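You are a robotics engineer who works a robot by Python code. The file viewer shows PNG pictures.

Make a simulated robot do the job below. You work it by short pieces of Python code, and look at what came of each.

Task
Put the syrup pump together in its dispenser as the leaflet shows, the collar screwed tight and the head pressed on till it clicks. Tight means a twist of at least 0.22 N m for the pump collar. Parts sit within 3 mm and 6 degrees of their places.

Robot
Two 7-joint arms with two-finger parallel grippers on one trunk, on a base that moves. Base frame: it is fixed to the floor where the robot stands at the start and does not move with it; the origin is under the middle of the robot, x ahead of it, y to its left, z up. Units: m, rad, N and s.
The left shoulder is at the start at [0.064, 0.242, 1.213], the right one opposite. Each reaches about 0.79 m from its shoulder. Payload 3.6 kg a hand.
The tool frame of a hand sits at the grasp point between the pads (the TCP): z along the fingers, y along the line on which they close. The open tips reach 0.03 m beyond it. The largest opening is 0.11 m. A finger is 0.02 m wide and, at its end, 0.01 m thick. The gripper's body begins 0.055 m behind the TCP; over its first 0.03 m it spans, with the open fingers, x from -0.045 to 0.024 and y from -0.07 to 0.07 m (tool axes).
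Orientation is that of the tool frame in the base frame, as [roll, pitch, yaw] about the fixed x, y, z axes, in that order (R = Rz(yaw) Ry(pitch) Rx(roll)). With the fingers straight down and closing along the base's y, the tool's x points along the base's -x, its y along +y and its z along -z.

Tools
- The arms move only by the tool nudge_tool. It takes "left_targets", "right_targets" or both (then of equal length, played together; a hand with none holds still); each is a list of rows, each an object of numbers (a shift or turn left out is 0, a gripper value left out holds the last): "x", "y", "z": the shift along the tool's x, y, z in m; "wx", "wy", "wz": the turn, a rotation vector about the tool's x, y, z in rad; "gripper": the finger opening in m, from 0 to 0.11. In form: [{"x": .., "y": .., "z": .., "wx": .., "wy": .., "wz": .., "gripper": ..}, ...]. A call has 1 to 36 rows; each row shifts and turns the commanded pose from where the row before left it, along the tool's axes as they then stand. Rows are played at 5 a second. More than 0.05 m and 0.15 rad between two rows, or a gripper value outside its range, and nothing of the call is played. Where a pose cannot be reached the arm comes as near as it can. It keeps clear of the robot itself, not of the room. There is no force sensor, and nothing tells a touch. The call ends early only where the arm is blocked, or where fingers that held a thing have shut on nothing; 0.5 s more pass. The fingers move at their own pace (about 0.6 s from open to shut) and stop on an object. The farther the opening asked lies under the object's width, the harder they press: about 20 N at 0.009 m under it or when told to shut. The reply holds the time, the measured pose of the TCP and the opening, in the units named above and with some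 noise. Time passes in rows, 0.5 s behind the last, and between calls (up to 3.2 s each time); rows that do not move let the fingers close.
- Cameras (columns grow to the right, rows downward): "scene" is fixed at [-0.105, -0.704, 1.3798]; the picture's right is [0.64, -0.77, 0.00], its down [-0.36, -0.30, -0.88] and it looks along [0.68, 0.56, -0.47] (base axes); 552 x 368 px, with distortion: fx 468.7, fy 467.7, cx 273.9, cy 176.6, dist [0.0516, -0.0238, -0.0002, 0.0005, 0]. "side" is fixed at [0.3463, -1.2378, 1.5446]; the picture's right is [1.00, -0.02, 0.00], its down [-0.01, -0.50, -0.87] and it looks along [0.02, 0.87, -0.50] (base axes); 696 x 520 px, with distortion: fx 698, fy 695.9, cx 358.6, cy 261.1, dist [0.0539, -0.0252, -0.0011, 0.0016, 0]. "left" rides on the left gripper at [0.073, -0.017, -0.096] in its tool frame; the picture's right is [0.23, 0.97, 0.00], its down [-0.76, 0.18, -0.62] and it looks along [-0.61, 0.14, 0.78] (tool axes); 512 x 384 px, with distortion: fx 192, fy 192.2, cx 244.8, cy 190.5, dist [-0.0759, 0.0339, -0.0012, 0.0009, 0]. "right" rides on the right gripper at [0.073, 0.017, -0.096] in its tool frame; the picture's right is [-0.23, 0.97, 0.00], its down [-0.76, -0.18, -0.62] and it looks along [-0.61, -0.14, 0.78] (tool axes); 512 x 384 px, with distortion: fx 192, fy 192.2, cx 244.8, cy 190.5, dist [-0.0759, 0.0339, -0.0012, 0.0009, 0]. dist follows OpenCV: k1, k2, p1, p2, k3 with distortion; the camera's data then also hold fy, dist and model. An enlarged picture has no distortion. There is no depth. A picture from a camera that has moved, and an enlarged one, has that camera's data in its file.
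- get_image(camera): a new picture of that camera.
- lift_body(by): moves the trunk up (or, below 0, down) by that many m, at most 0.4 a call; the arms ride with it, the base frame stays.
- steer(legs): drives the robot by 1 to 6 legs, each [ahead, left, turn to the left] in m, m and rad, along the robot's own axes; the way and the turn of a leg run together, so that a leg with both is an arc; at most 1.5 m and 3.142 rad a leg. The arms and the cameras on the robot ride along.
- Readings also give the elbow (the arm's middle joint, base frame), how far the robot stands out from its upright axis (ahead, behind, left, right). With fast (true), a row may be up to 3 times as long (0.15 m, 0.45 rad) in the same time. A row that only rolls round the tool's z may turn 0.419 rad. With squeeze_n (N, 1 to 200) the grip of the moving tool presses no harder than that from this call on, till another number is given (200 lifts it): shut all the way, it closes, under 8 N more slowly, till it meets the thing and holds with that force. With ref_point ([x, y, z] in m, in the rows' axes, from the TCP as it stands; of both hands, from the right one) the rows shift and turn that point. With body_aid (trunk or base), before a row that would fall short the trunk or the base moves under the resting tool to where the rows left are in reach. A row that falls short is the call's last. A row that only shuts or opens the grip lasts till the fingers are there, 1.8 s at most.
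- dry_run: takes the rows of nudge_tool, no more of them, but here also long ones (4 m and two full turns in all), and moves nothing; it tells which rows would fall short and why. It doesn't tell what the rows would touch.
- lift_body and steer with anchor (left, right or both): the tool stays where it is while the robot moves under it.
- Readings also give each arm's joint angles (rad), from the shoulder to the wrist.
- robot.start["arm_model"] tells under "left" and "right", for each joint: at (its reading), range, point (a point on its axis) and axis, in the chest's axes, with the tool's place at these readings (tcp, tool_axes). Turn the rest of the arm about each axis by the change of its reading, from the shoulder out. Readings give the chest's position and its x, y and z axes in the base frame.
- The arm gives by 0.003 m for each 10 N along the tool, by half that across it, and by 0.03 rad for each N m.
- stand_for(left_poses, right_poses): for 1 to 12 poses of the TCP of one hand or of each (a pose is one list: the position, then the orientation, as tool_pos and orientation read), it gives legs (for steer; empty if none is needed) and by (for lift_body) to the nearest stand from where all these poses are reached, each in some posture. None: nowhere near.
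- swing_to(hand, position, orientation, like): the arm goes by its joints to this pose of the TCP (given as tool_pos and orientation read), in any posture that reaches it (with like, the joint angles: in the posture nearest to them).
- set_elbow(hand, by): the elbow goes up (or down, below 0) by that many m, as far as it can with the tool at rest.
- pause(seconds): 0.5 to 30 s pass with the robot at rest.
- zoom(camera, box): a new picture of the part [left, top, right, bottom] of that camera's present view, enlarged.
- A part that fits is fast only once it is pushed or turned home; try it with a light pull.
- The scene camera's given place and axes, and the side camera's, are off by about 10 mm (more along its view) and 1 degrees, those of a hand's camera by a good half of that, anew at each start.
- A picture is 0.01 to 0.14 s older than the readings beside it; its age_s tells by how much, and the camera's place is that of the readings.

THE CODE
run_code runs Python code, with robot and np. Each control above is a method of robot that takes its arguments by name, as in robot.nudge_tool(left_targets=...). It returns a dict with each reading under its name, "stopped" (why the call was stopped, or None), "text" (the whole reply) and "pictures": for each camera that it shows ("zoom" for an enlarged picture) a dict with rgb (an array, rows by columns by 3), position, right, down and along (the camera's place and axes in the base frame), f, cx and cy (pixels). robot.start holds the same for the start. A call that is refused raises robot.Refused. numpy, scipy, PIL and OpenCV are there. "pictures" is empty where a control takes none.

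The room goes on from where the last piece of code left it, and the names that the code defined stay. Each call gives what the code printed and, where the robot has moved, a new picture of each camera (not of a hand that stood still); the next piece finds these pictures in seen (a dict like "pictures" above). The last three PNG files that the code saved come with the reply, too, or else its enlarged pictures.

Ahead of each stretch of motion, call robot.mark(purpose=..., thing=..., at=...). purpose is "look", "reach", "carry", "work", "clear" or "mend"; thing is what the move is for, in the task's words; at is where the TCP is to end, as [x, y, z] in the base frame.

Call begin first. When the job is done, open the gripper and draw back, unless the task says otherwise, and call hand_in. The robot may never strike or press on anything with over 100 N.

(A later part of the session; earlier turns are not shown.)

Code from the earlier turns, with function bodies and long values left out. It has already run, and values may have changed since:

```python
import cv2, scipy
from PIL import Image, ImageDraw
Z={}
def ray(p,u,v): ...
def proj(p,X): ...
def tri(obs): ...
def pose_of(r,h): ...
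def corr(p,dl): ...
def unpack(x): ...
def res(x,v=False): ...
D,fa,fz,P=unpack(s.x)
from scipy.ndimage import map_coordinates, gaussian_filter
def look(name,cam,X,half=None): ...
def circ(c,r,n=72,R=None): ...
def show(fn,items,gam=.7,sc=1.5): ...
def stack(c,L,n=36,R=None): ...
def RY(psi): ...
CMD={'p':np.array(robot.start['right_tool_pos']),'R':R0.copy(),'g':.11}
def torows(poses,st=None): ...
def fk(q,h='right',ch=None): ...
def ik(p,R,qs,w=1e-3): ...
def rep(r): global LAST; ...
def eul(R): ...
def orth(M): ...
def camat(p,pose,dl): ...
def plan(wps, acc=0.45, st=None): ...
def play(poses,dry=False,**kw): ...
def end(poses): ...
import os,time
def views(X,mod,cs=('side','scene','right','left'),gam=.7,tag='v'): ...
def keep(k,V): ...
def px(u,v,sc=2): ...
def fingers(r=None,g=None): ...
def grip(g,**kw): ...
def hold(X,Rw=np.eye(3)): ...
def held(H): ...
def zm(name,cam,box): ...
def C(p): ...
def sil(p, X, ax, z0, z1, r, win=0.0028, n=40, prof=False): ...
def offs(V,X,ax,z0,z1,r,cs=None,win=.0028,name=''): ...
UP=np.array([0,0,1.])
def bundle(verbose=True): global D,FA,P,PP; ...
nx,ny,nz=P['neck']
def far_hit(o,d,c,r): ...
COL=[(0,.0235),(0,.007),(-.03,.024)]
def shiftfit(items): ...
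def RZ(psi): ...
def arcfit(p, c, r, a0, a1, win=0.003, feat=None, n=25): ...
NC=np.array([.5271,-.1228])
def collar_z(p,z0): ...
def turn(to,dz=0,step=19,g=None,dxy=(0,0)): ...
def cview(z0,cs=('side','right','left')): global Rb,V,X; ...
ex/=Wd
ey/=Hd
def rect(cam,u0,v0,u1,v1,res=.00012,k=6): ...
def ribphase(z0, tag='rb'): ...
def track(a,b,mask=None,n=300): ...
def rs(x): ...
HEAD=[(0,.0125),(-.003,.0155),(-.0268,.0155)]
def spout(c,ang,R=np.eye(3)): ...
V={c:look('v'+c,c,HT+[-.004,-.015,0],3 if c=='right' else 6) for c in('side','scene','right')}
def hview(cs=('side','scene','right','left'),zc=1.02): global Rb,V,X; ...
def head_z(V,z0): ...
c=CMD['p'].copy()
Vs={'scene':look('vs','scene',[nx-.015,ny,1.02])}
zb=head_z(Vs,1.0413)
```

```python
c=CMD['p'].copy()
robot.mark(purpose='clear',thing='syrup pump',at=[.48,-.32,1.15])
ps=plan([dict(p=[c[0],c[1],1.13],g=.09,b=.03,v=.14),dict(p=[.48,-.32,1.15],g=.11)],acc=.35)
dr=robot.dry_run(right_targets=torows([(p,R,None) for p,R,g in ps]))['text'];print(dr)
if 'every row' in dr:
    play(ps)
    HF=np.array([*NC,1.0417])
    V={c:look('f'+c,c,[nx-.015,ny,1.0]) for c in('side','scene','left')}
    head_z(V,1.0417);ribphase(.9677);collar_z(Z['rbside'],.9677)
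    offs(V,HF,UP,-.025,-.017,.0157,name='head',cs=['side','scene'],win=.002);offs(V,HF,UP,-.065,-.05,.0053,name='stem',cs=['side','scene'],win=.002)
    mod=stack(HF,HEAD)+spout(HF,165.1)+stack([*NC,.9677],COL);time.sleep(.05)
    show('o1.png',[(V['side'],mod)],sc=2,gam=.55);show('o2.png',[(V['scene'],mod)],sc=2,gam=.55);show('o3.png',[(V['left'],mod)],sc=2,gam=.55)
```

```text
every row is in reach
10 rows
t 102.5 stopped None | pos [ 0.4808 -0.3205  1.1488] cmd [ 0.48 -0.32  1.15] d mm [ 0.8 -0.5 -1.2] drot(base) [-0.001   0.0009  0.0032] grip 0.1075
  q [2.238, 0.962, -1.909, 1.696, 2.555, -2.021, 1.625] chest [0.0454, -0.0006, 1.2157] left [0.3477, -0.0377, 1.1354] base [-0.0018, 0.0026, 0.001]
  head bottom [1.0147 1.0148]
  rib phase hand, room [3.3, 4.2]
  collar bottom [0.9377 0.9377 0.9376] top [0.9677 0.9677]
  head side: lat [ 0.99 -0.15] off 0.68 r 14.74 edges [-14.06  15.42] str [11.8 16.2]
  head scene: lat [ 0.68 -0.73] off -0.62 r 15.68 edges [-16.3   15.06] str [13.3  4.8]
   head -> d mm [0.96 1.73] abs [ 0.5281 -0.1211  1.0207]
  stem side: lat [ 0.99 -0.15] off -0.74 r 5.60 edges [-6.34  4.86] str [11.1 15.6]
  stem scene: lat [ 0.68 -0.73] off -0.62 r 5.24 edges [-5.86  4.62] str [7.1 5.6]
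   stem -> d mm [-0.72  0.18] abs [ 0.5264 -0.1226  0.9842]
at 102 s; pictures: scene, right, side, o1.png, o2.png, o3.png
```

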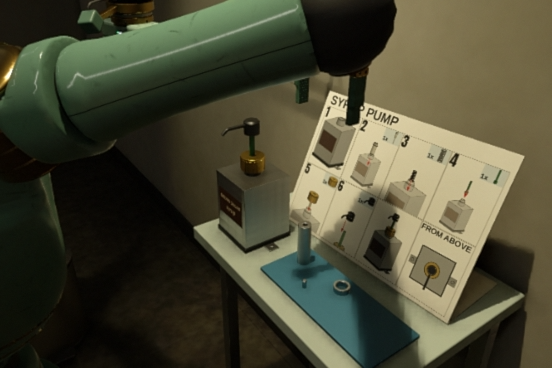

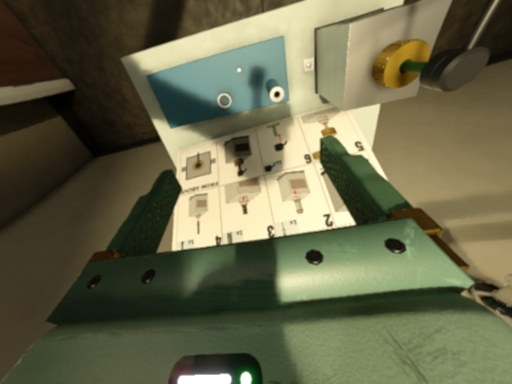

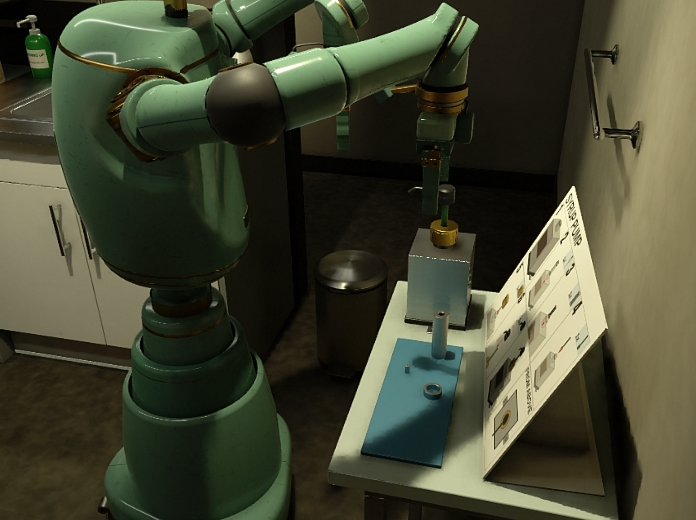

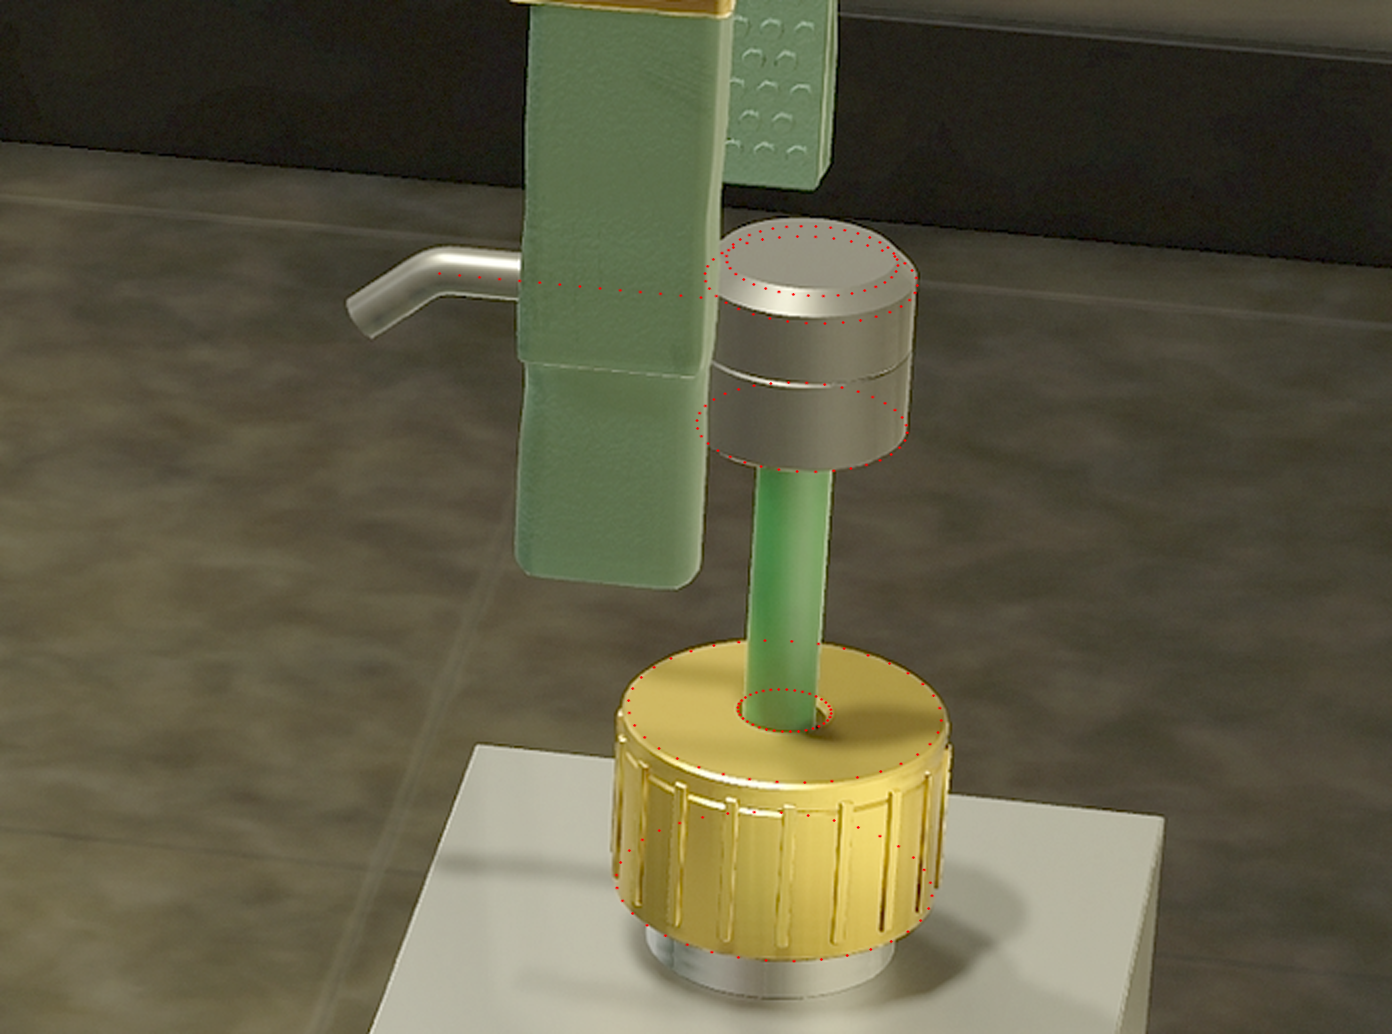

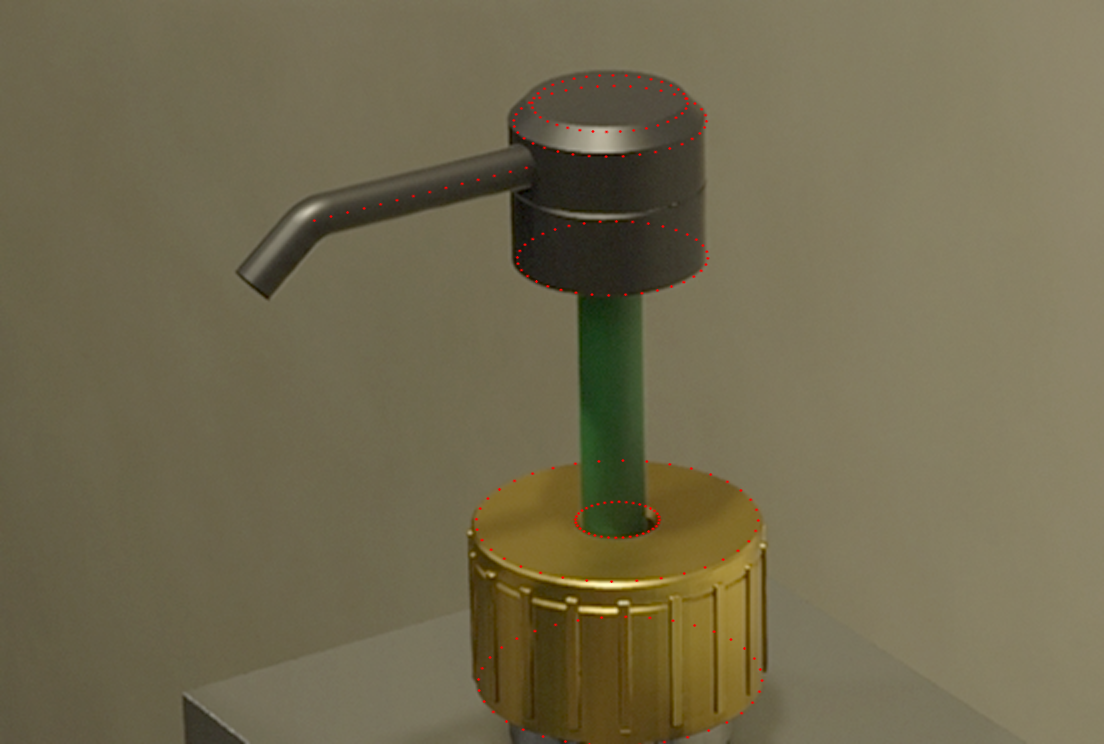

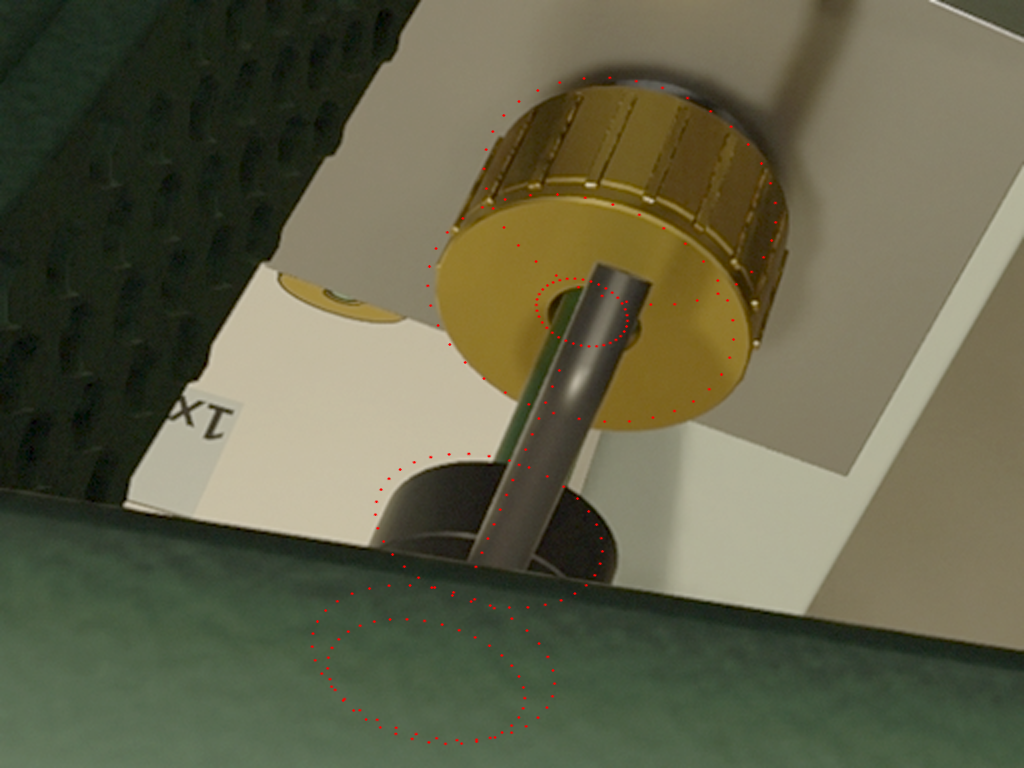

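```python
def rect(cam,u0,v0,u1,v1,res=.00006,k=6,n=4):
    acc=0
    for i in range(n):
        p=look('lf',cam,P['btl']+ex*(u0+u1)/2+ey*(v0+v1)/2,k)
        U,Vv=np.meshgrid(np.arange(u0,u1,res),np.arange(v0,v1,res));uv=proj(C(p),P['btl']+U.reshape(-1,1)*ex+Vv.reshape(-1,1)*ey).astype(np.float32)
        acc=acc+cv2.remap(p['rgb'],uv[:,0].reshape(U.shape),uv[:,1].reshape(U.shape),cv2.INTER_CUBIC).astype(float)
    return (255*(acc/acc.max())**.55).astype(np.uint8)
i7=rect('scene',.222,.170,.296,.234);i6=rect('scene',.14,.205,.19,.296,res=.00008);i5=rect('scene',.01,.208,.105,.296,res=.00008,k=5);time.sleep(.05)
Image.fromarray(i7).save('o1.png');Image.fromarray(i6).save('o2.png');Image.fromarray(i5).save('o3.png')
```

```text
at 102 s; pictures: o1.png, o2.png, o3.png
```

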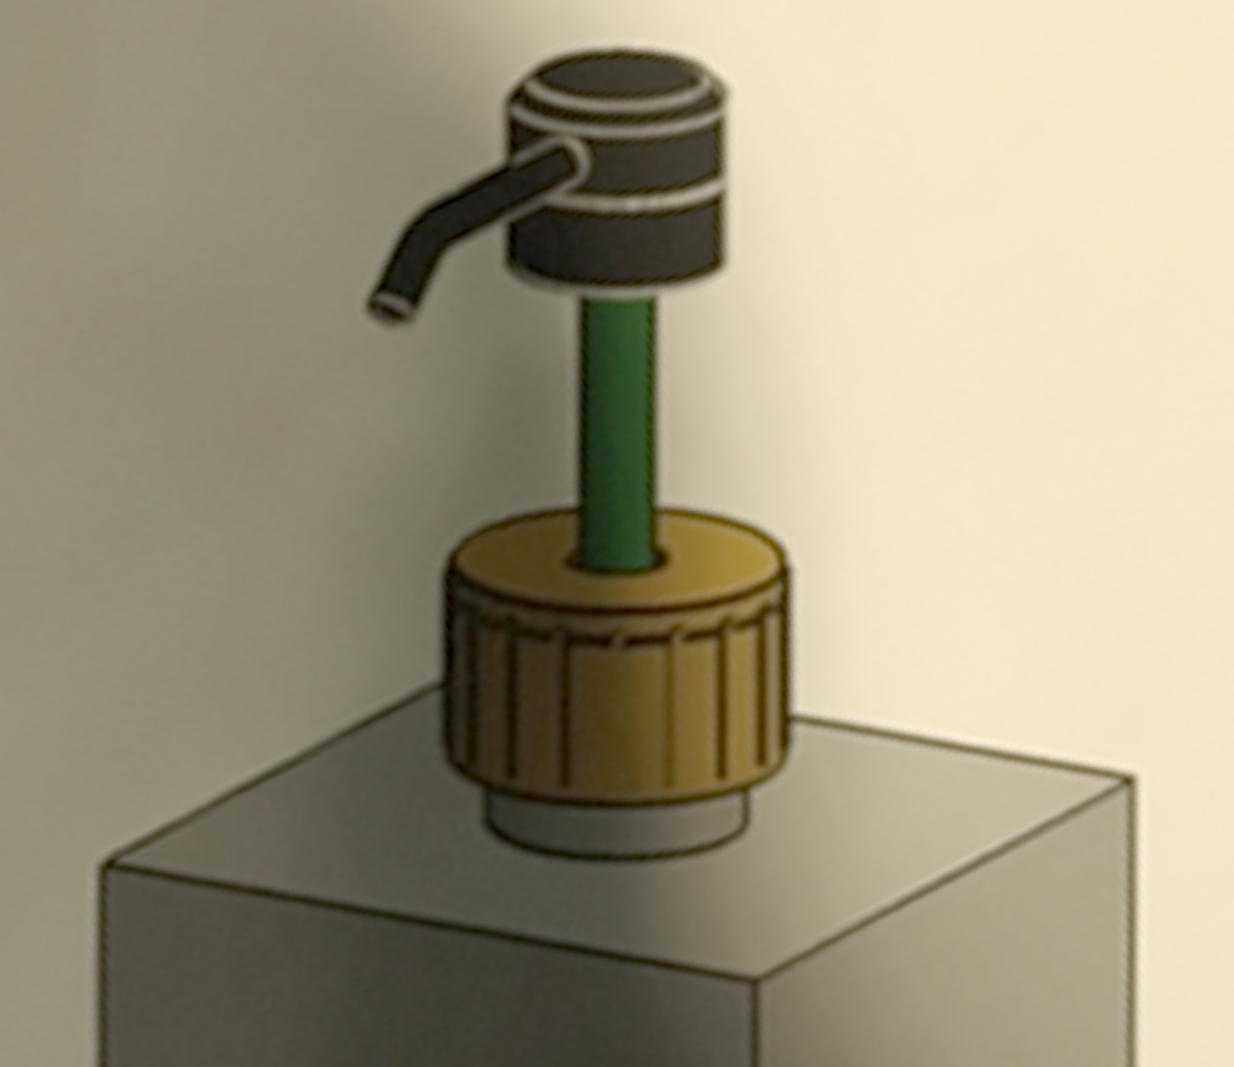

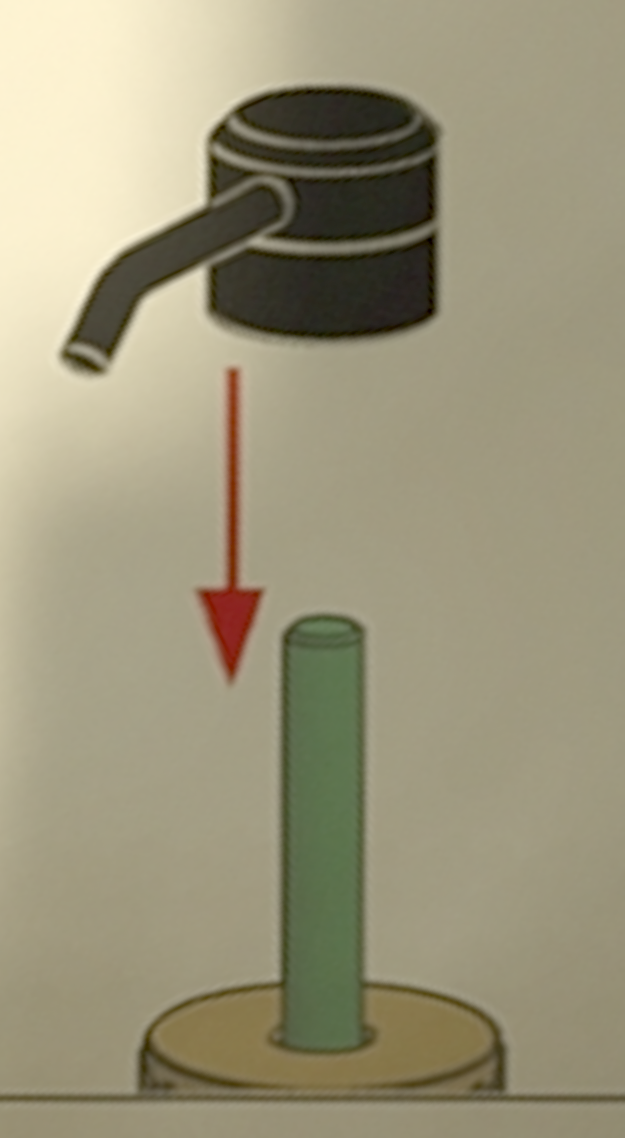

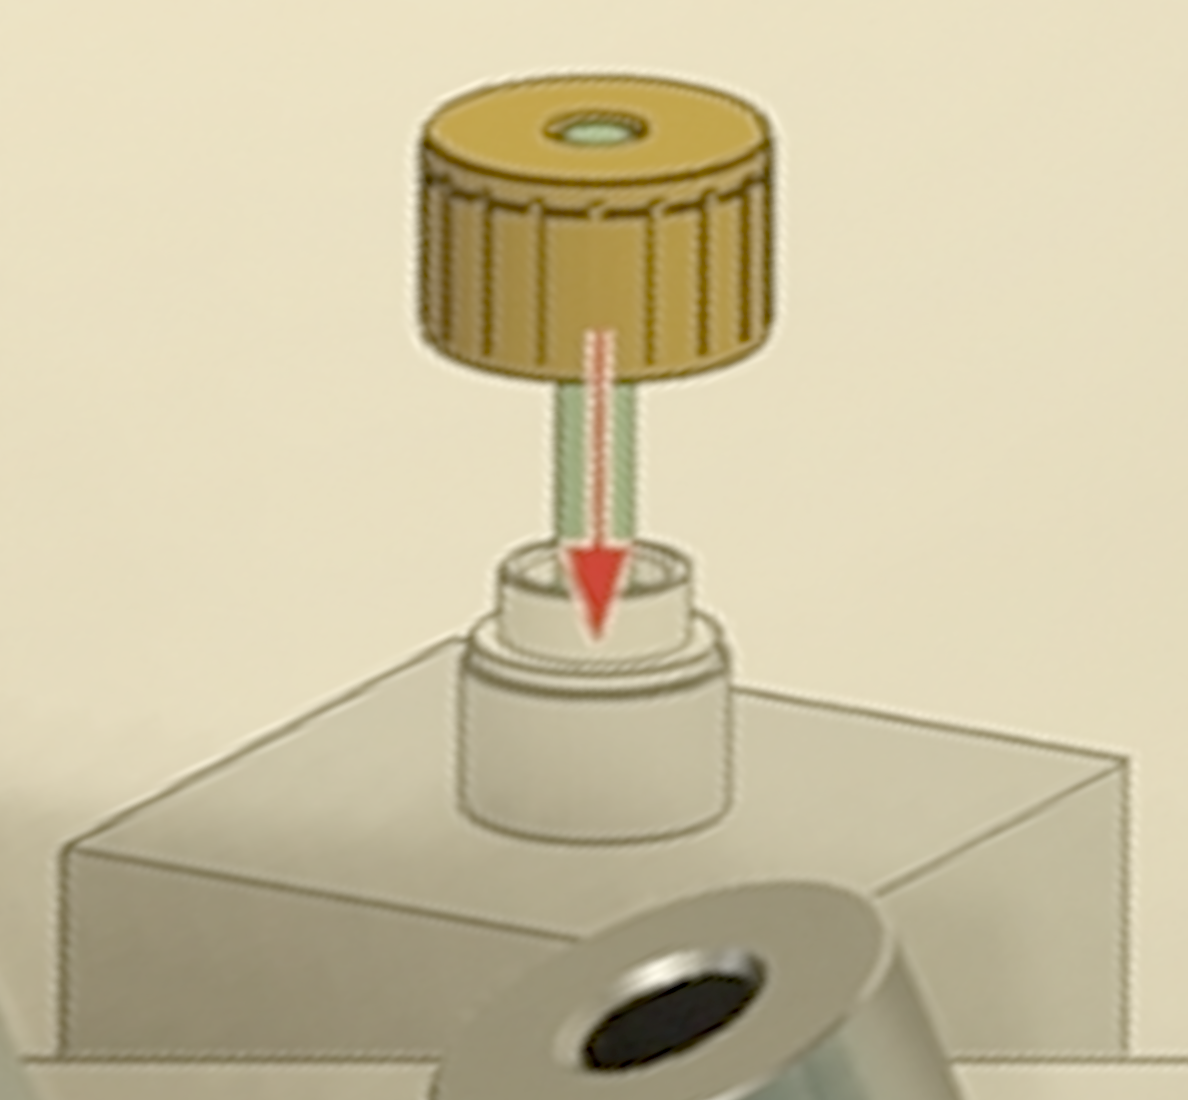

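```python
def seam(V,xy,z0=1.0275):
    out=[]
    for c,(a0,a1) in(('side',(-25,25)),('scene',(-35,-5))):
        p=V[c];q=C(p);cc=np.array([*xy,z0]);az=np.arctan2(*(q['position']-cc)[1::-1]);f=p['rgb'].astype(float).sum(2);s=np.arange(-.005,.005,.00004);acc=0
        for a in np.radians(np.linspace(a0,a1,40)):
            uv=proj(q,cc+[.0156*np.cos(az+a),.0156*np.sin(az+a),0]+s[:,None]*UP);acc=acc+map_coordinates(f,[uv[:,1],uv[:,0]],order=1)
        out.append(z0+s[np.argmax(scipy.ndimage.gaussian_filter1d(acc,3))])
    print('  seam highlight z',np.round(out,4));return np.mean(out)
HXY=np.array([.5264,-.1226]);seam(V,HXY)
mod=stack([*HXY,1.0264],[(0,.0156),(-.013,.0156),(.011,.0156),(.014,.0126)])
show('o1.png',[(V['side'],mod)],sc=2,gam=.55);show('o2.png',[(V['scene'],mod)],sc=2,gam=.55)
```

```text
seam highlight z [1.0287 1.0286]
at 102 s; pictures: o1.png, o2.png
```

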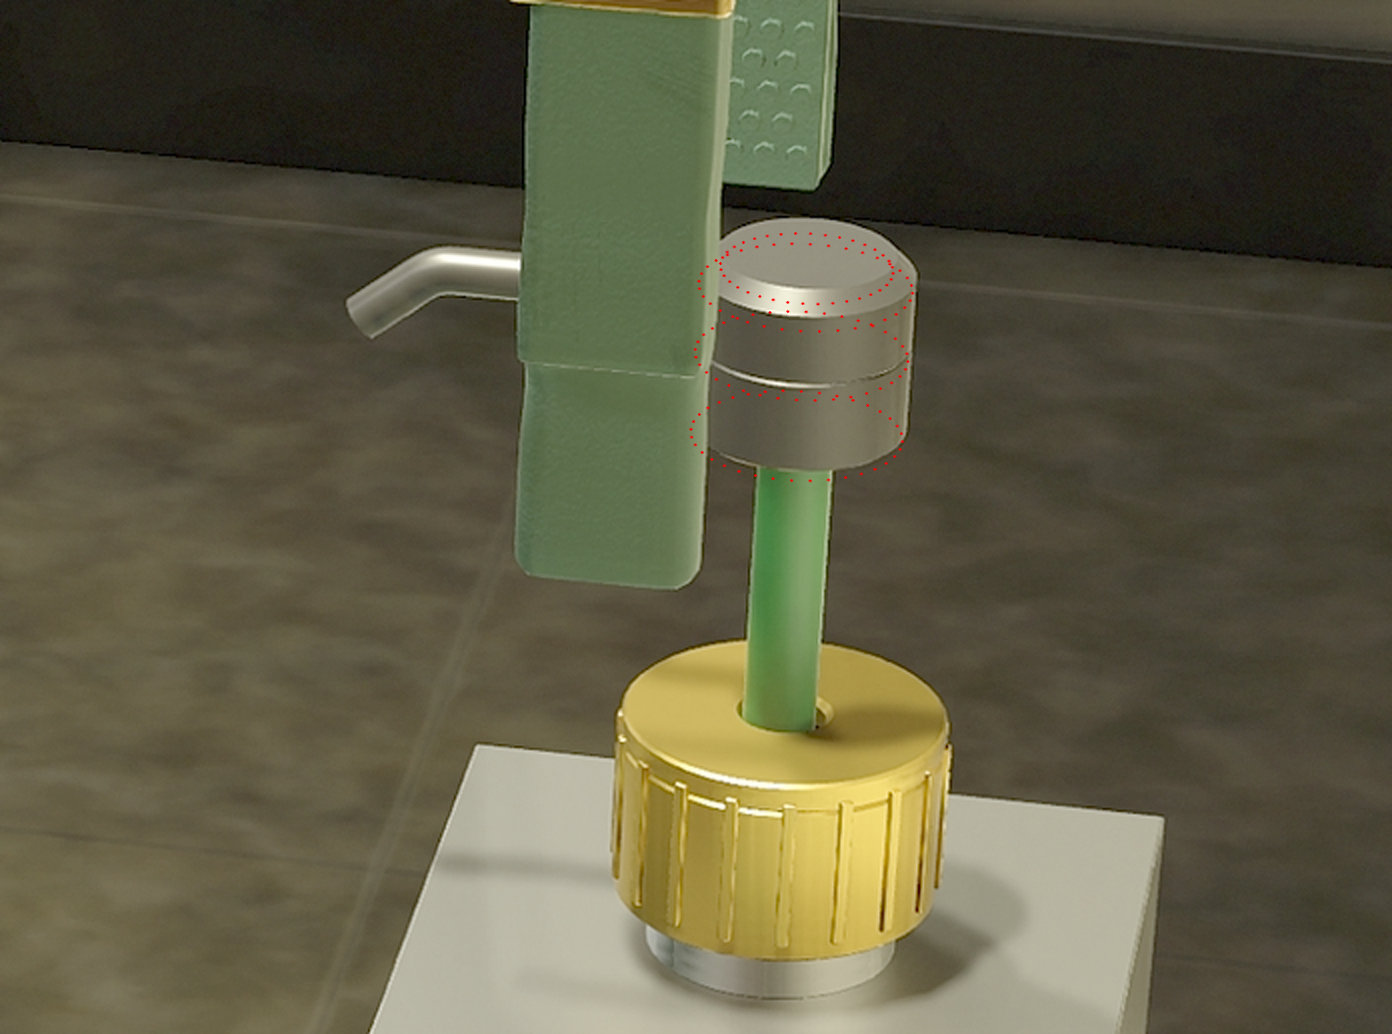

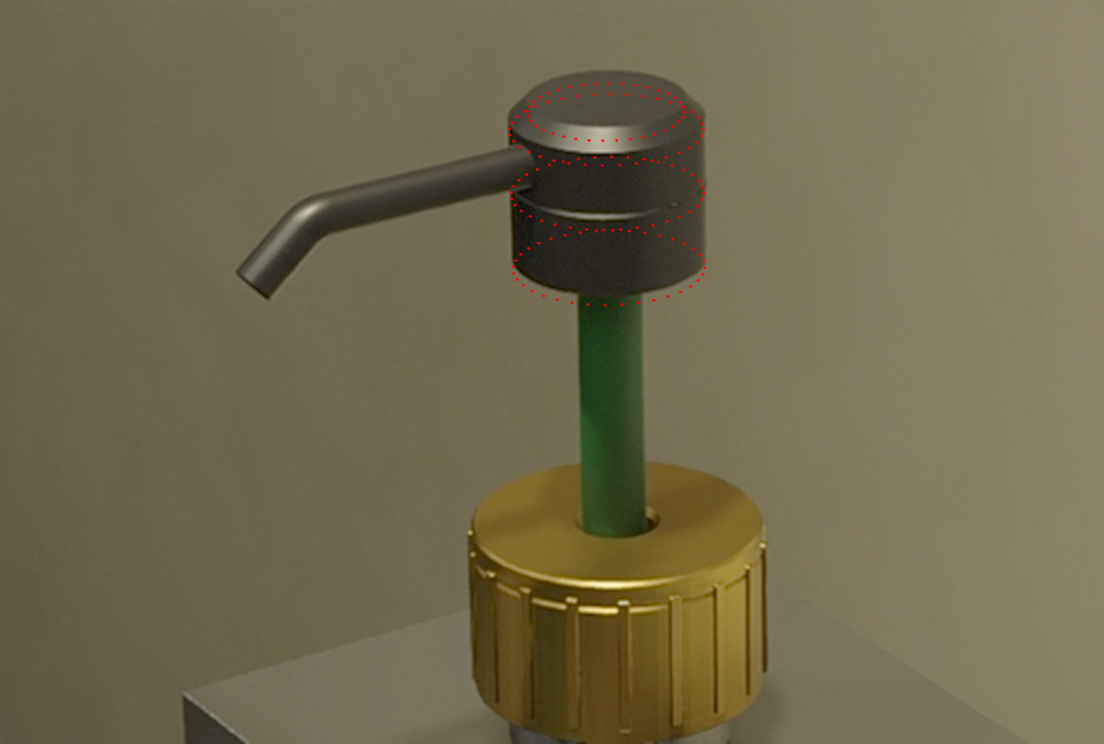

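```python
def spview(): return {c:look('sp'+c,c,[nx-.015,ny,1.02]) for c in('side','scene')}
SP0=spview();TIP=np.array([*HXY,1.0426])+[.06*np.cos(np.radians(165)),.06*np.sin(np.radians(165)),-.011]
def head_d(Vn=None):
    Vn=Vn or spview();it=[]
    for c in('side','scene'):
        u,v=proj(C(SP0[c]),TIP)[0].round().astype(int);g=lambda p:cv2.resize(cv2.GaussianBlur(np.sqrt(p['rgb'].astype(np.float32).sum(2)),(0,0),.8),None,fx=4,fy=4,interpolation=cv2.INTER_CUBIC)
        a,b=g(SP0[c]),g(Vn[c]);T=a[4*(v-28):4*(v+28),4*(u-28):4*(u+32)];S=b[4*(v-68):4*(v+68),4*(u-48):4*(u+52)]
        _,sc,_,loc=cv2.minMaxLoc(cv2.matchTemplate(S,T,cv2.TM_CCOEFF_NORMED));it.append((Vn[c],TIP,np.array([loc[0]/4-20,loc[1]/4-40]),1))
    return shiftfit(it)
robot.mark(purpose='mend',thing='head',at=[.5272,-.1224,1.0525])
ps=plan([dict(p=[.5272,-.1224,1.13],g=.06,b=.03),dict(p=[.5272,-.1224,1.085],v=.12),dict(p=[.5272,-.1224,1.0528],g=.046,v=.045)],acc=.35)
play(ps);head_d();hview()
```

```text
13 rows
t 105.8 stopped None | pos [ 0.5281 -0.1225  1.0508] cmd [ 0.5272 -0.1224  1.0528] d mm [ 0.9 -0.1 -2. ] drot(base) [0.0013 0.0055 0.0012] grip 0.0451
  q [1.965, 0.436, -1.88, 1.504, 2.34, -1.677, 1.777] chest [0.0454, -0.0005, 1.2157] left [0.3477, -0.0377, 1.1354] base [-0.0018, 0.0026, 0.001]
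shift mm [0. 0. 0.] res [0. 0. 0. 0.]
head top [ 0.5281 -0.1225  1.0423] [ 0.0015 -0.0021  1.    ] spout 165.06914077719017
at 106 s; pictures: scene, right, side, o1.png, o2.png, o3.png
```

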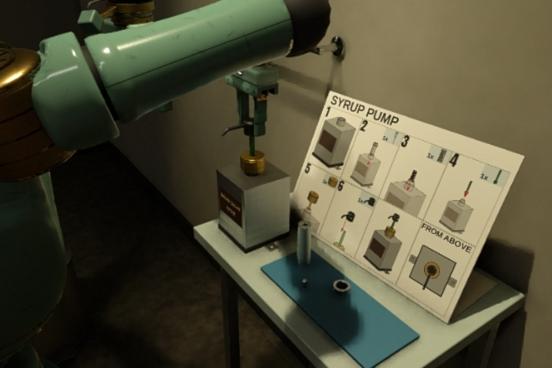

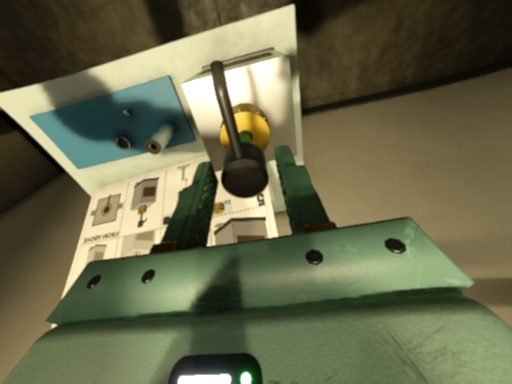

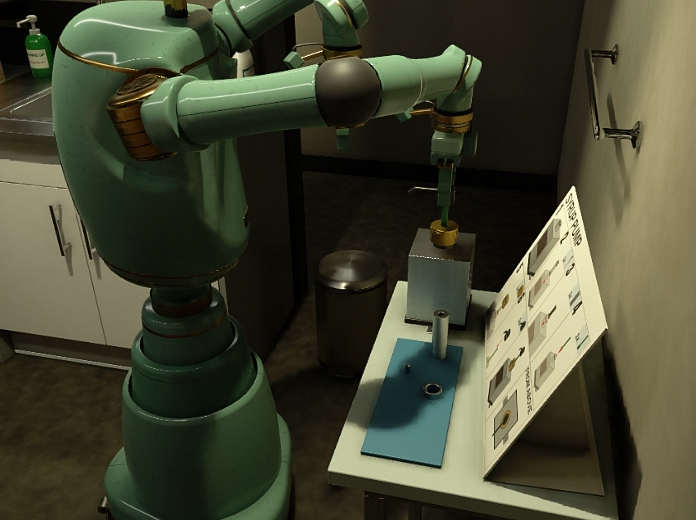

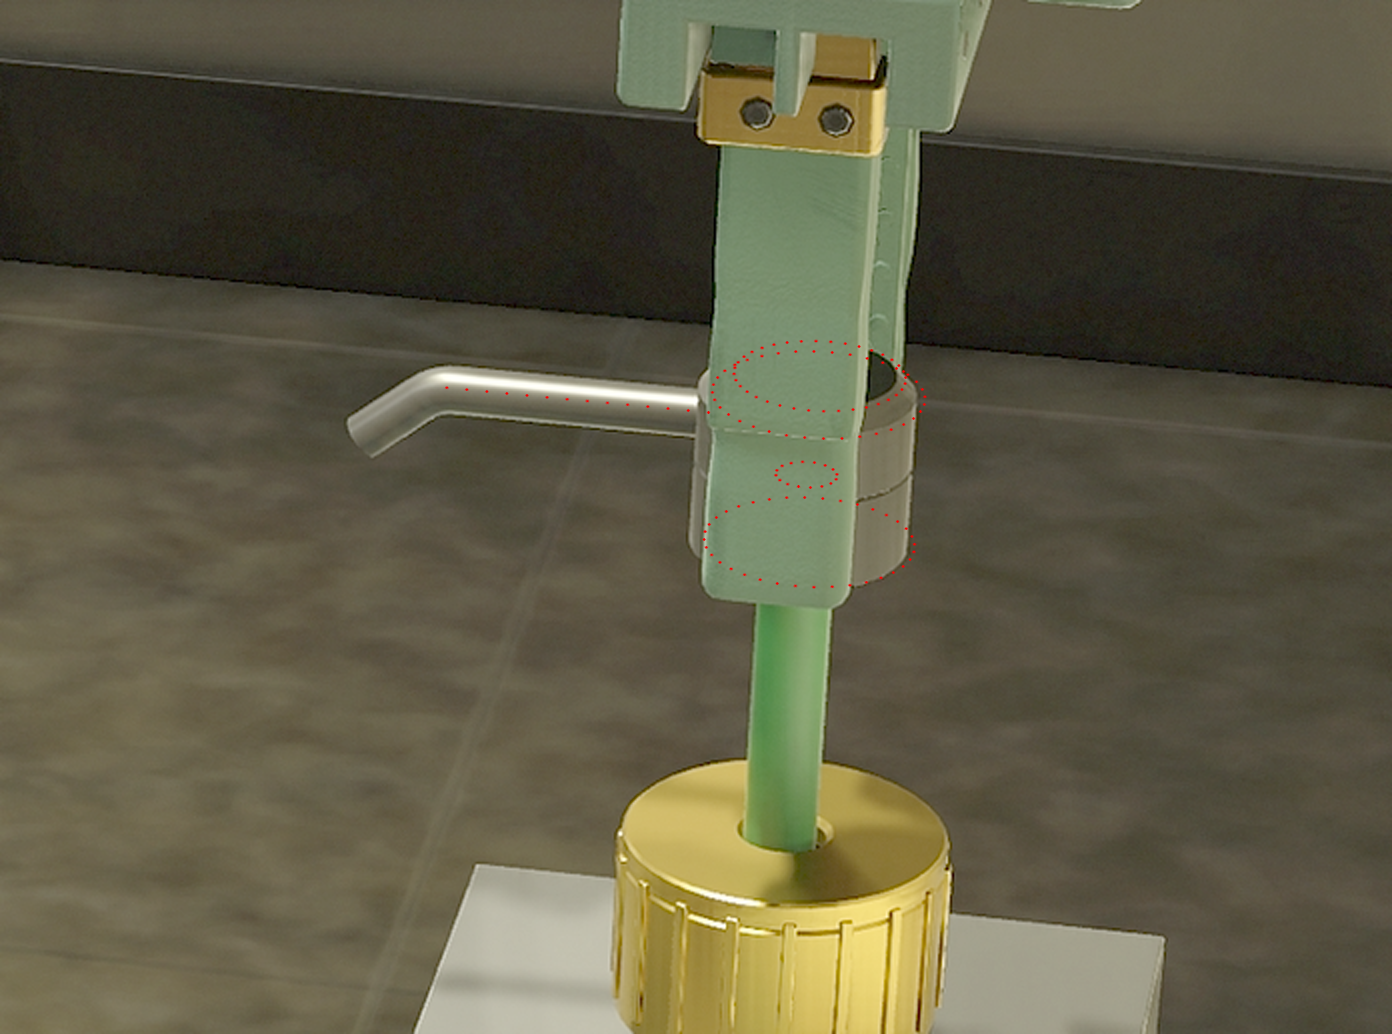

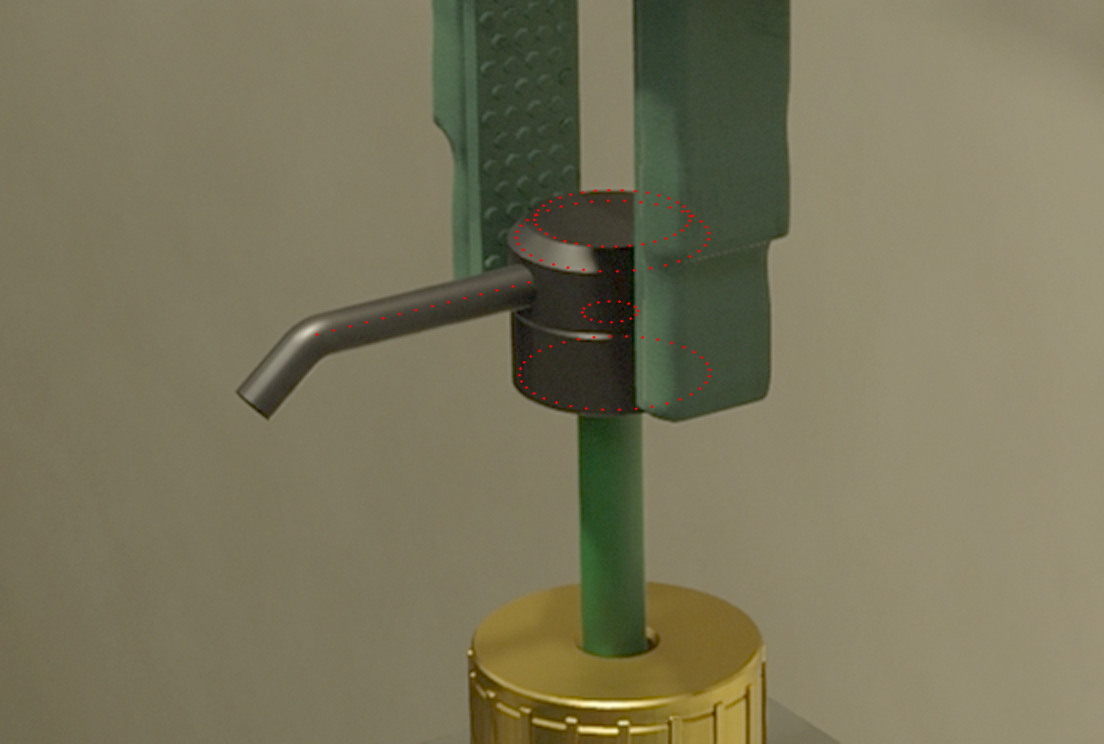

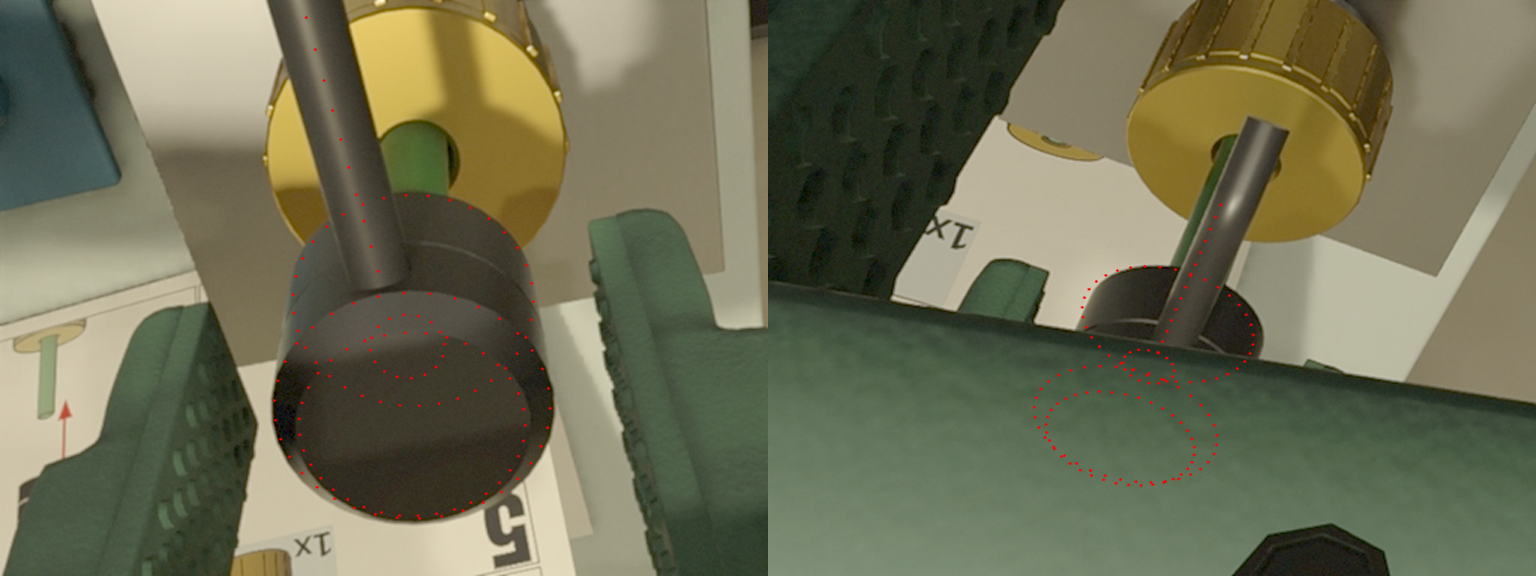

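```python
print(CMD)
print(head_d())
hview()
```

```text
{'p': array([ 0.5272, -0.1224,  1.0528]), 'R': array([[-0.9659,  0.2588,  0.004 ],
       [ 0.2588,  0.9659,  0.0008],
       [-0.0037,  0.0018, -1.    ]]), 'g': np.float64(0.046)}
shift mm [0. 0. 0.] res [0. 0. 0. 0.]
[0. 0. 0.]
head top [ 0.5281 -0.1225  1.0423] [ 0.0015 -0.0021  1.    ] spout 165.06914077719017
at 106 s; pictures: o1.png, o2.png, o3.png
```

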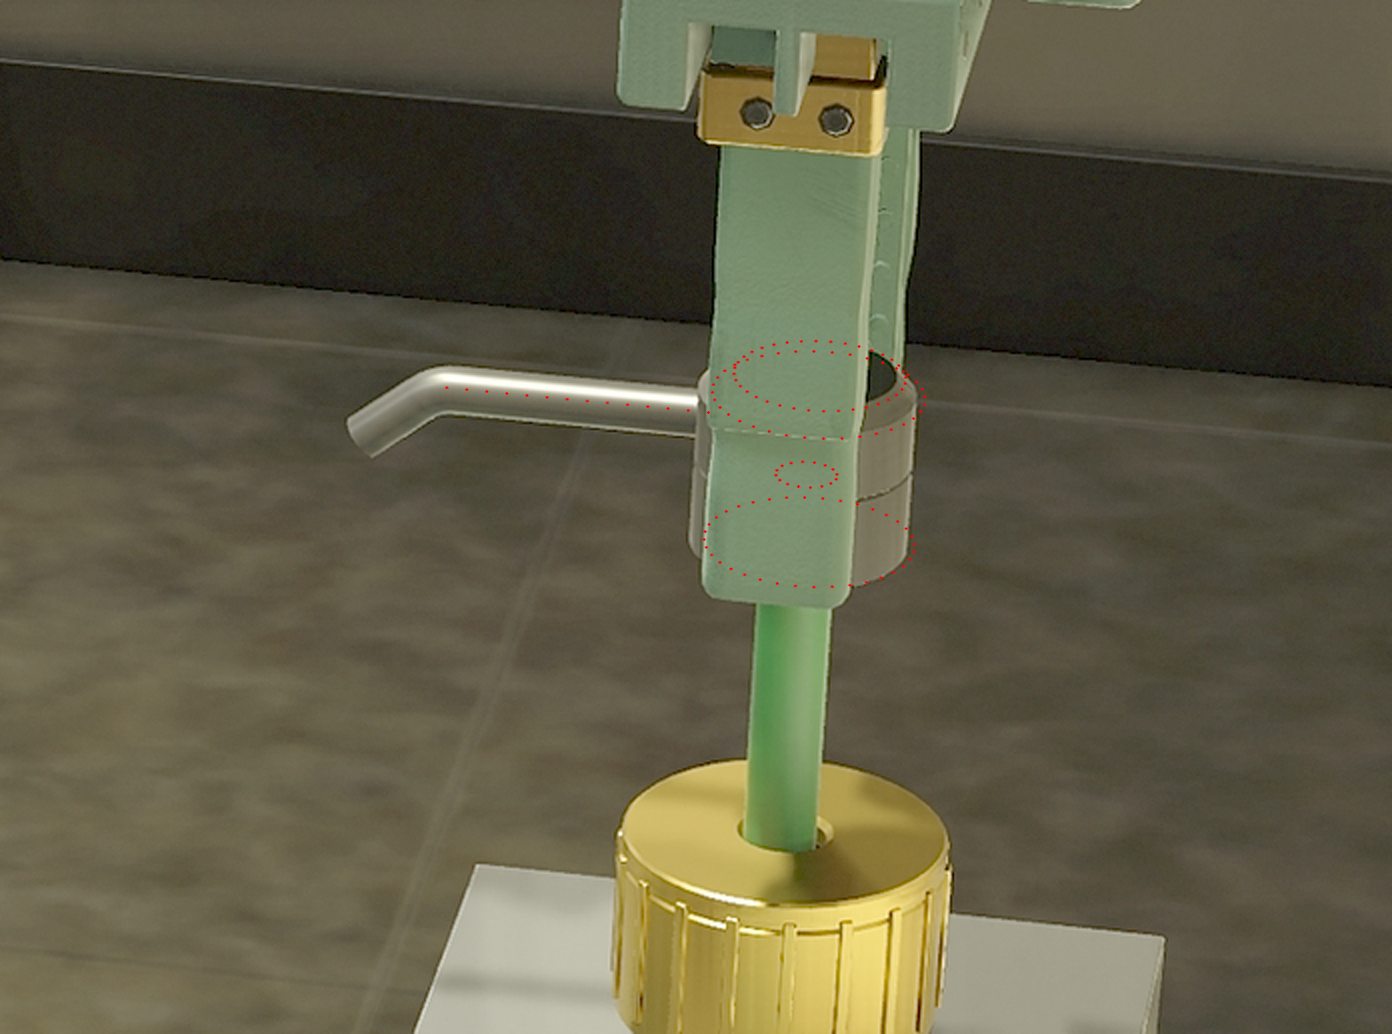

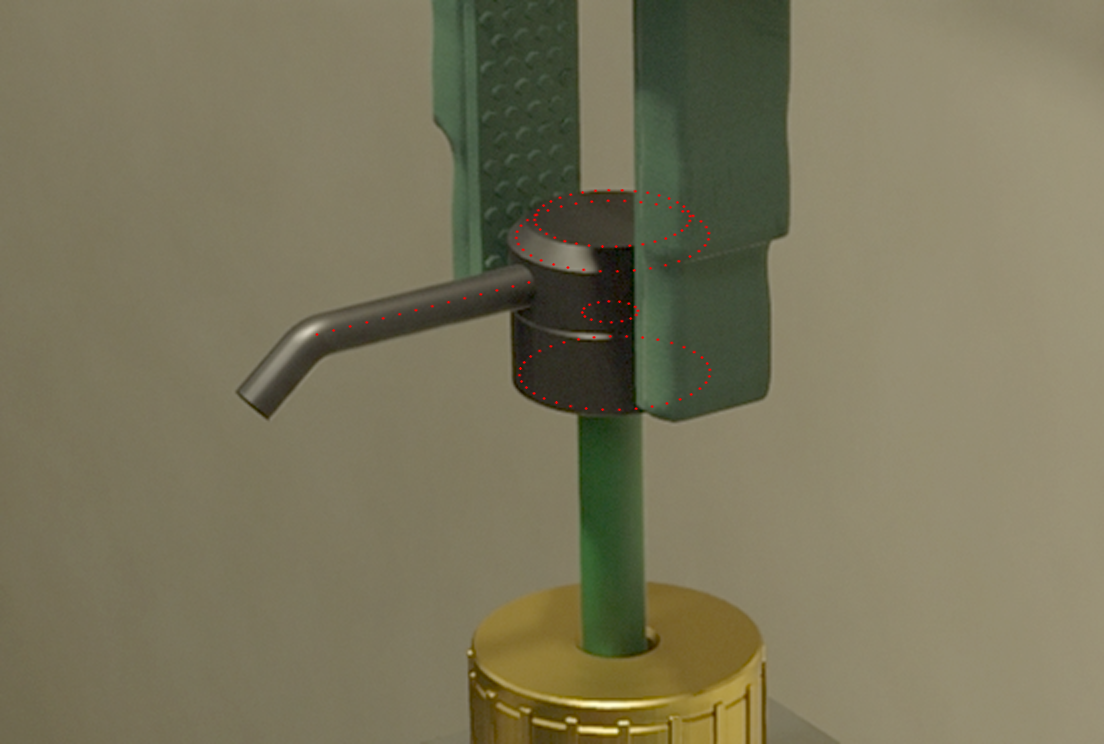

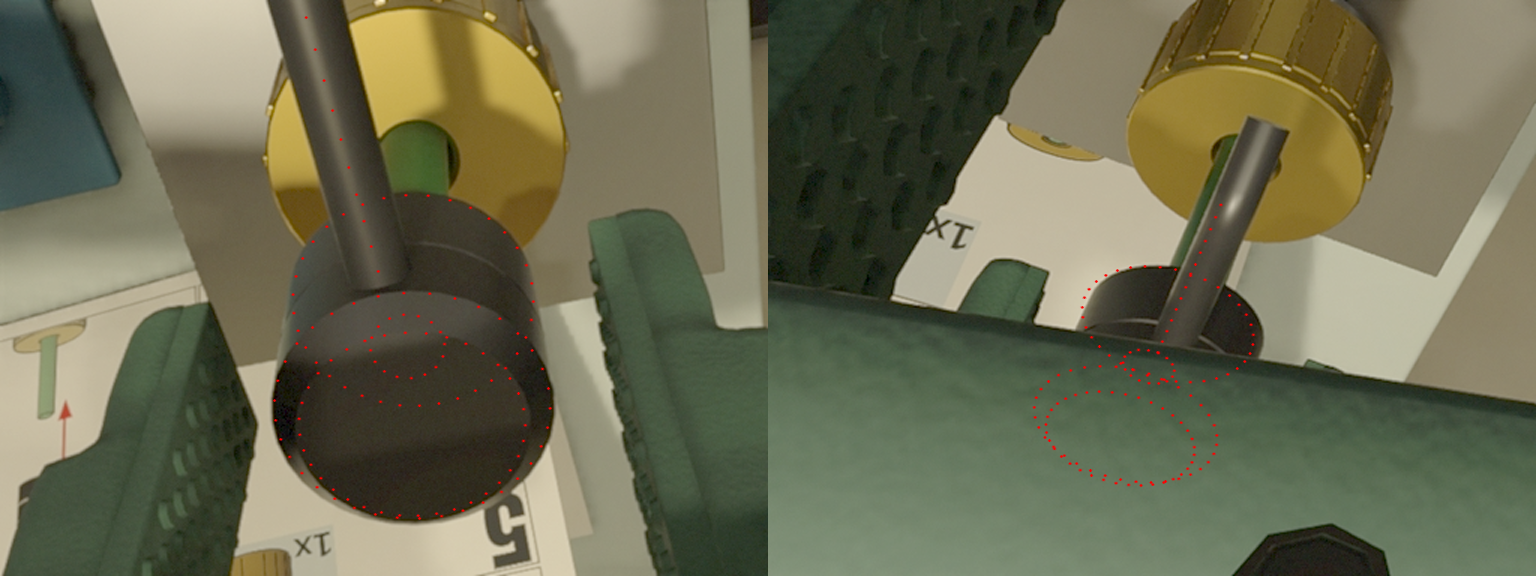

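```python
robot.mark(purpose='work',thing='pump head',at=[.5272,-.1224,1.040])
grip(0)
print('after grip',head_d())
c=CMD['p'].copy();Rh=CMD['R'];Z0=c[2]
def toz(zs):
    return play([(np.array([c[0],c[1],z]),Rh,CMD['g']) for z in zs])
def stat():
    d=head_d();dz=CMD['p'][2]-Z0
    print('cmd dz %.1f head dz %.2f  force ~%.1f N'%(dz*1e3,d[2]*1e3,(d[2]-dz)/.0003));return d
RG0=look('rg0','right',[nx,ny,1.03],4)
toz(Z0-np.array([.002,.0045,.0068,.0083]));stat()
hview()
```

```text
t 106.8 stopped None | pos [ 0.5284 -0.1225  1.0513] cmd [ 0.5272 -0.1224  1.0528] d mm [ 1.2 -0.1 -1.5] drot(base) [0.0018 0.0075 0.0012] grip 0.0311
  q [1.965, 0.436, -1.88, 1.503, 2.344, -1.679, 1.775] chest [0.0455, -0.0003, 1.2157] left [0.3478, -0.0375, 1.1353] base [-0.0018, 0.0026, 0.001]
shift mm [ 0.12 -0.11  0.48] res [-0.   0.2 -0.  -0.2]
after grip [ 0.0001 -0.0001  0.0005]
4 rows
t 107.8 stopped None | pos [ 0.5268 -0.1221  1.0473] cmd [ 0.5272 -0.1224  1.0445] d mm [-0.4  0.3  2.8] drot(base) [0.0027 0.0031 0.0012] grip 0.0311
  q [1.958, 0.438, -1.88, 1.504, 2.332, -1.67, 1.773] chest [0.0447, -0.0002, 1.2158] left [0.3471, -0.0374, 1.1354] base [-0.0018, 0.0026, 0.001]
shift mm [-0.09  0.06 -2.03] res [-0.   0.2 -0.  -0.2]
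cmd dz -8.3 head dz -2.03  force ~20.9 N
head top [ 0.5268 -0.1221  1.0388] [-0.0009 -0.0035  1.    ] spout 165.06914077719017
at 108 s; pictures: scene, right, side, o1.png, o2.png, o3.png
```

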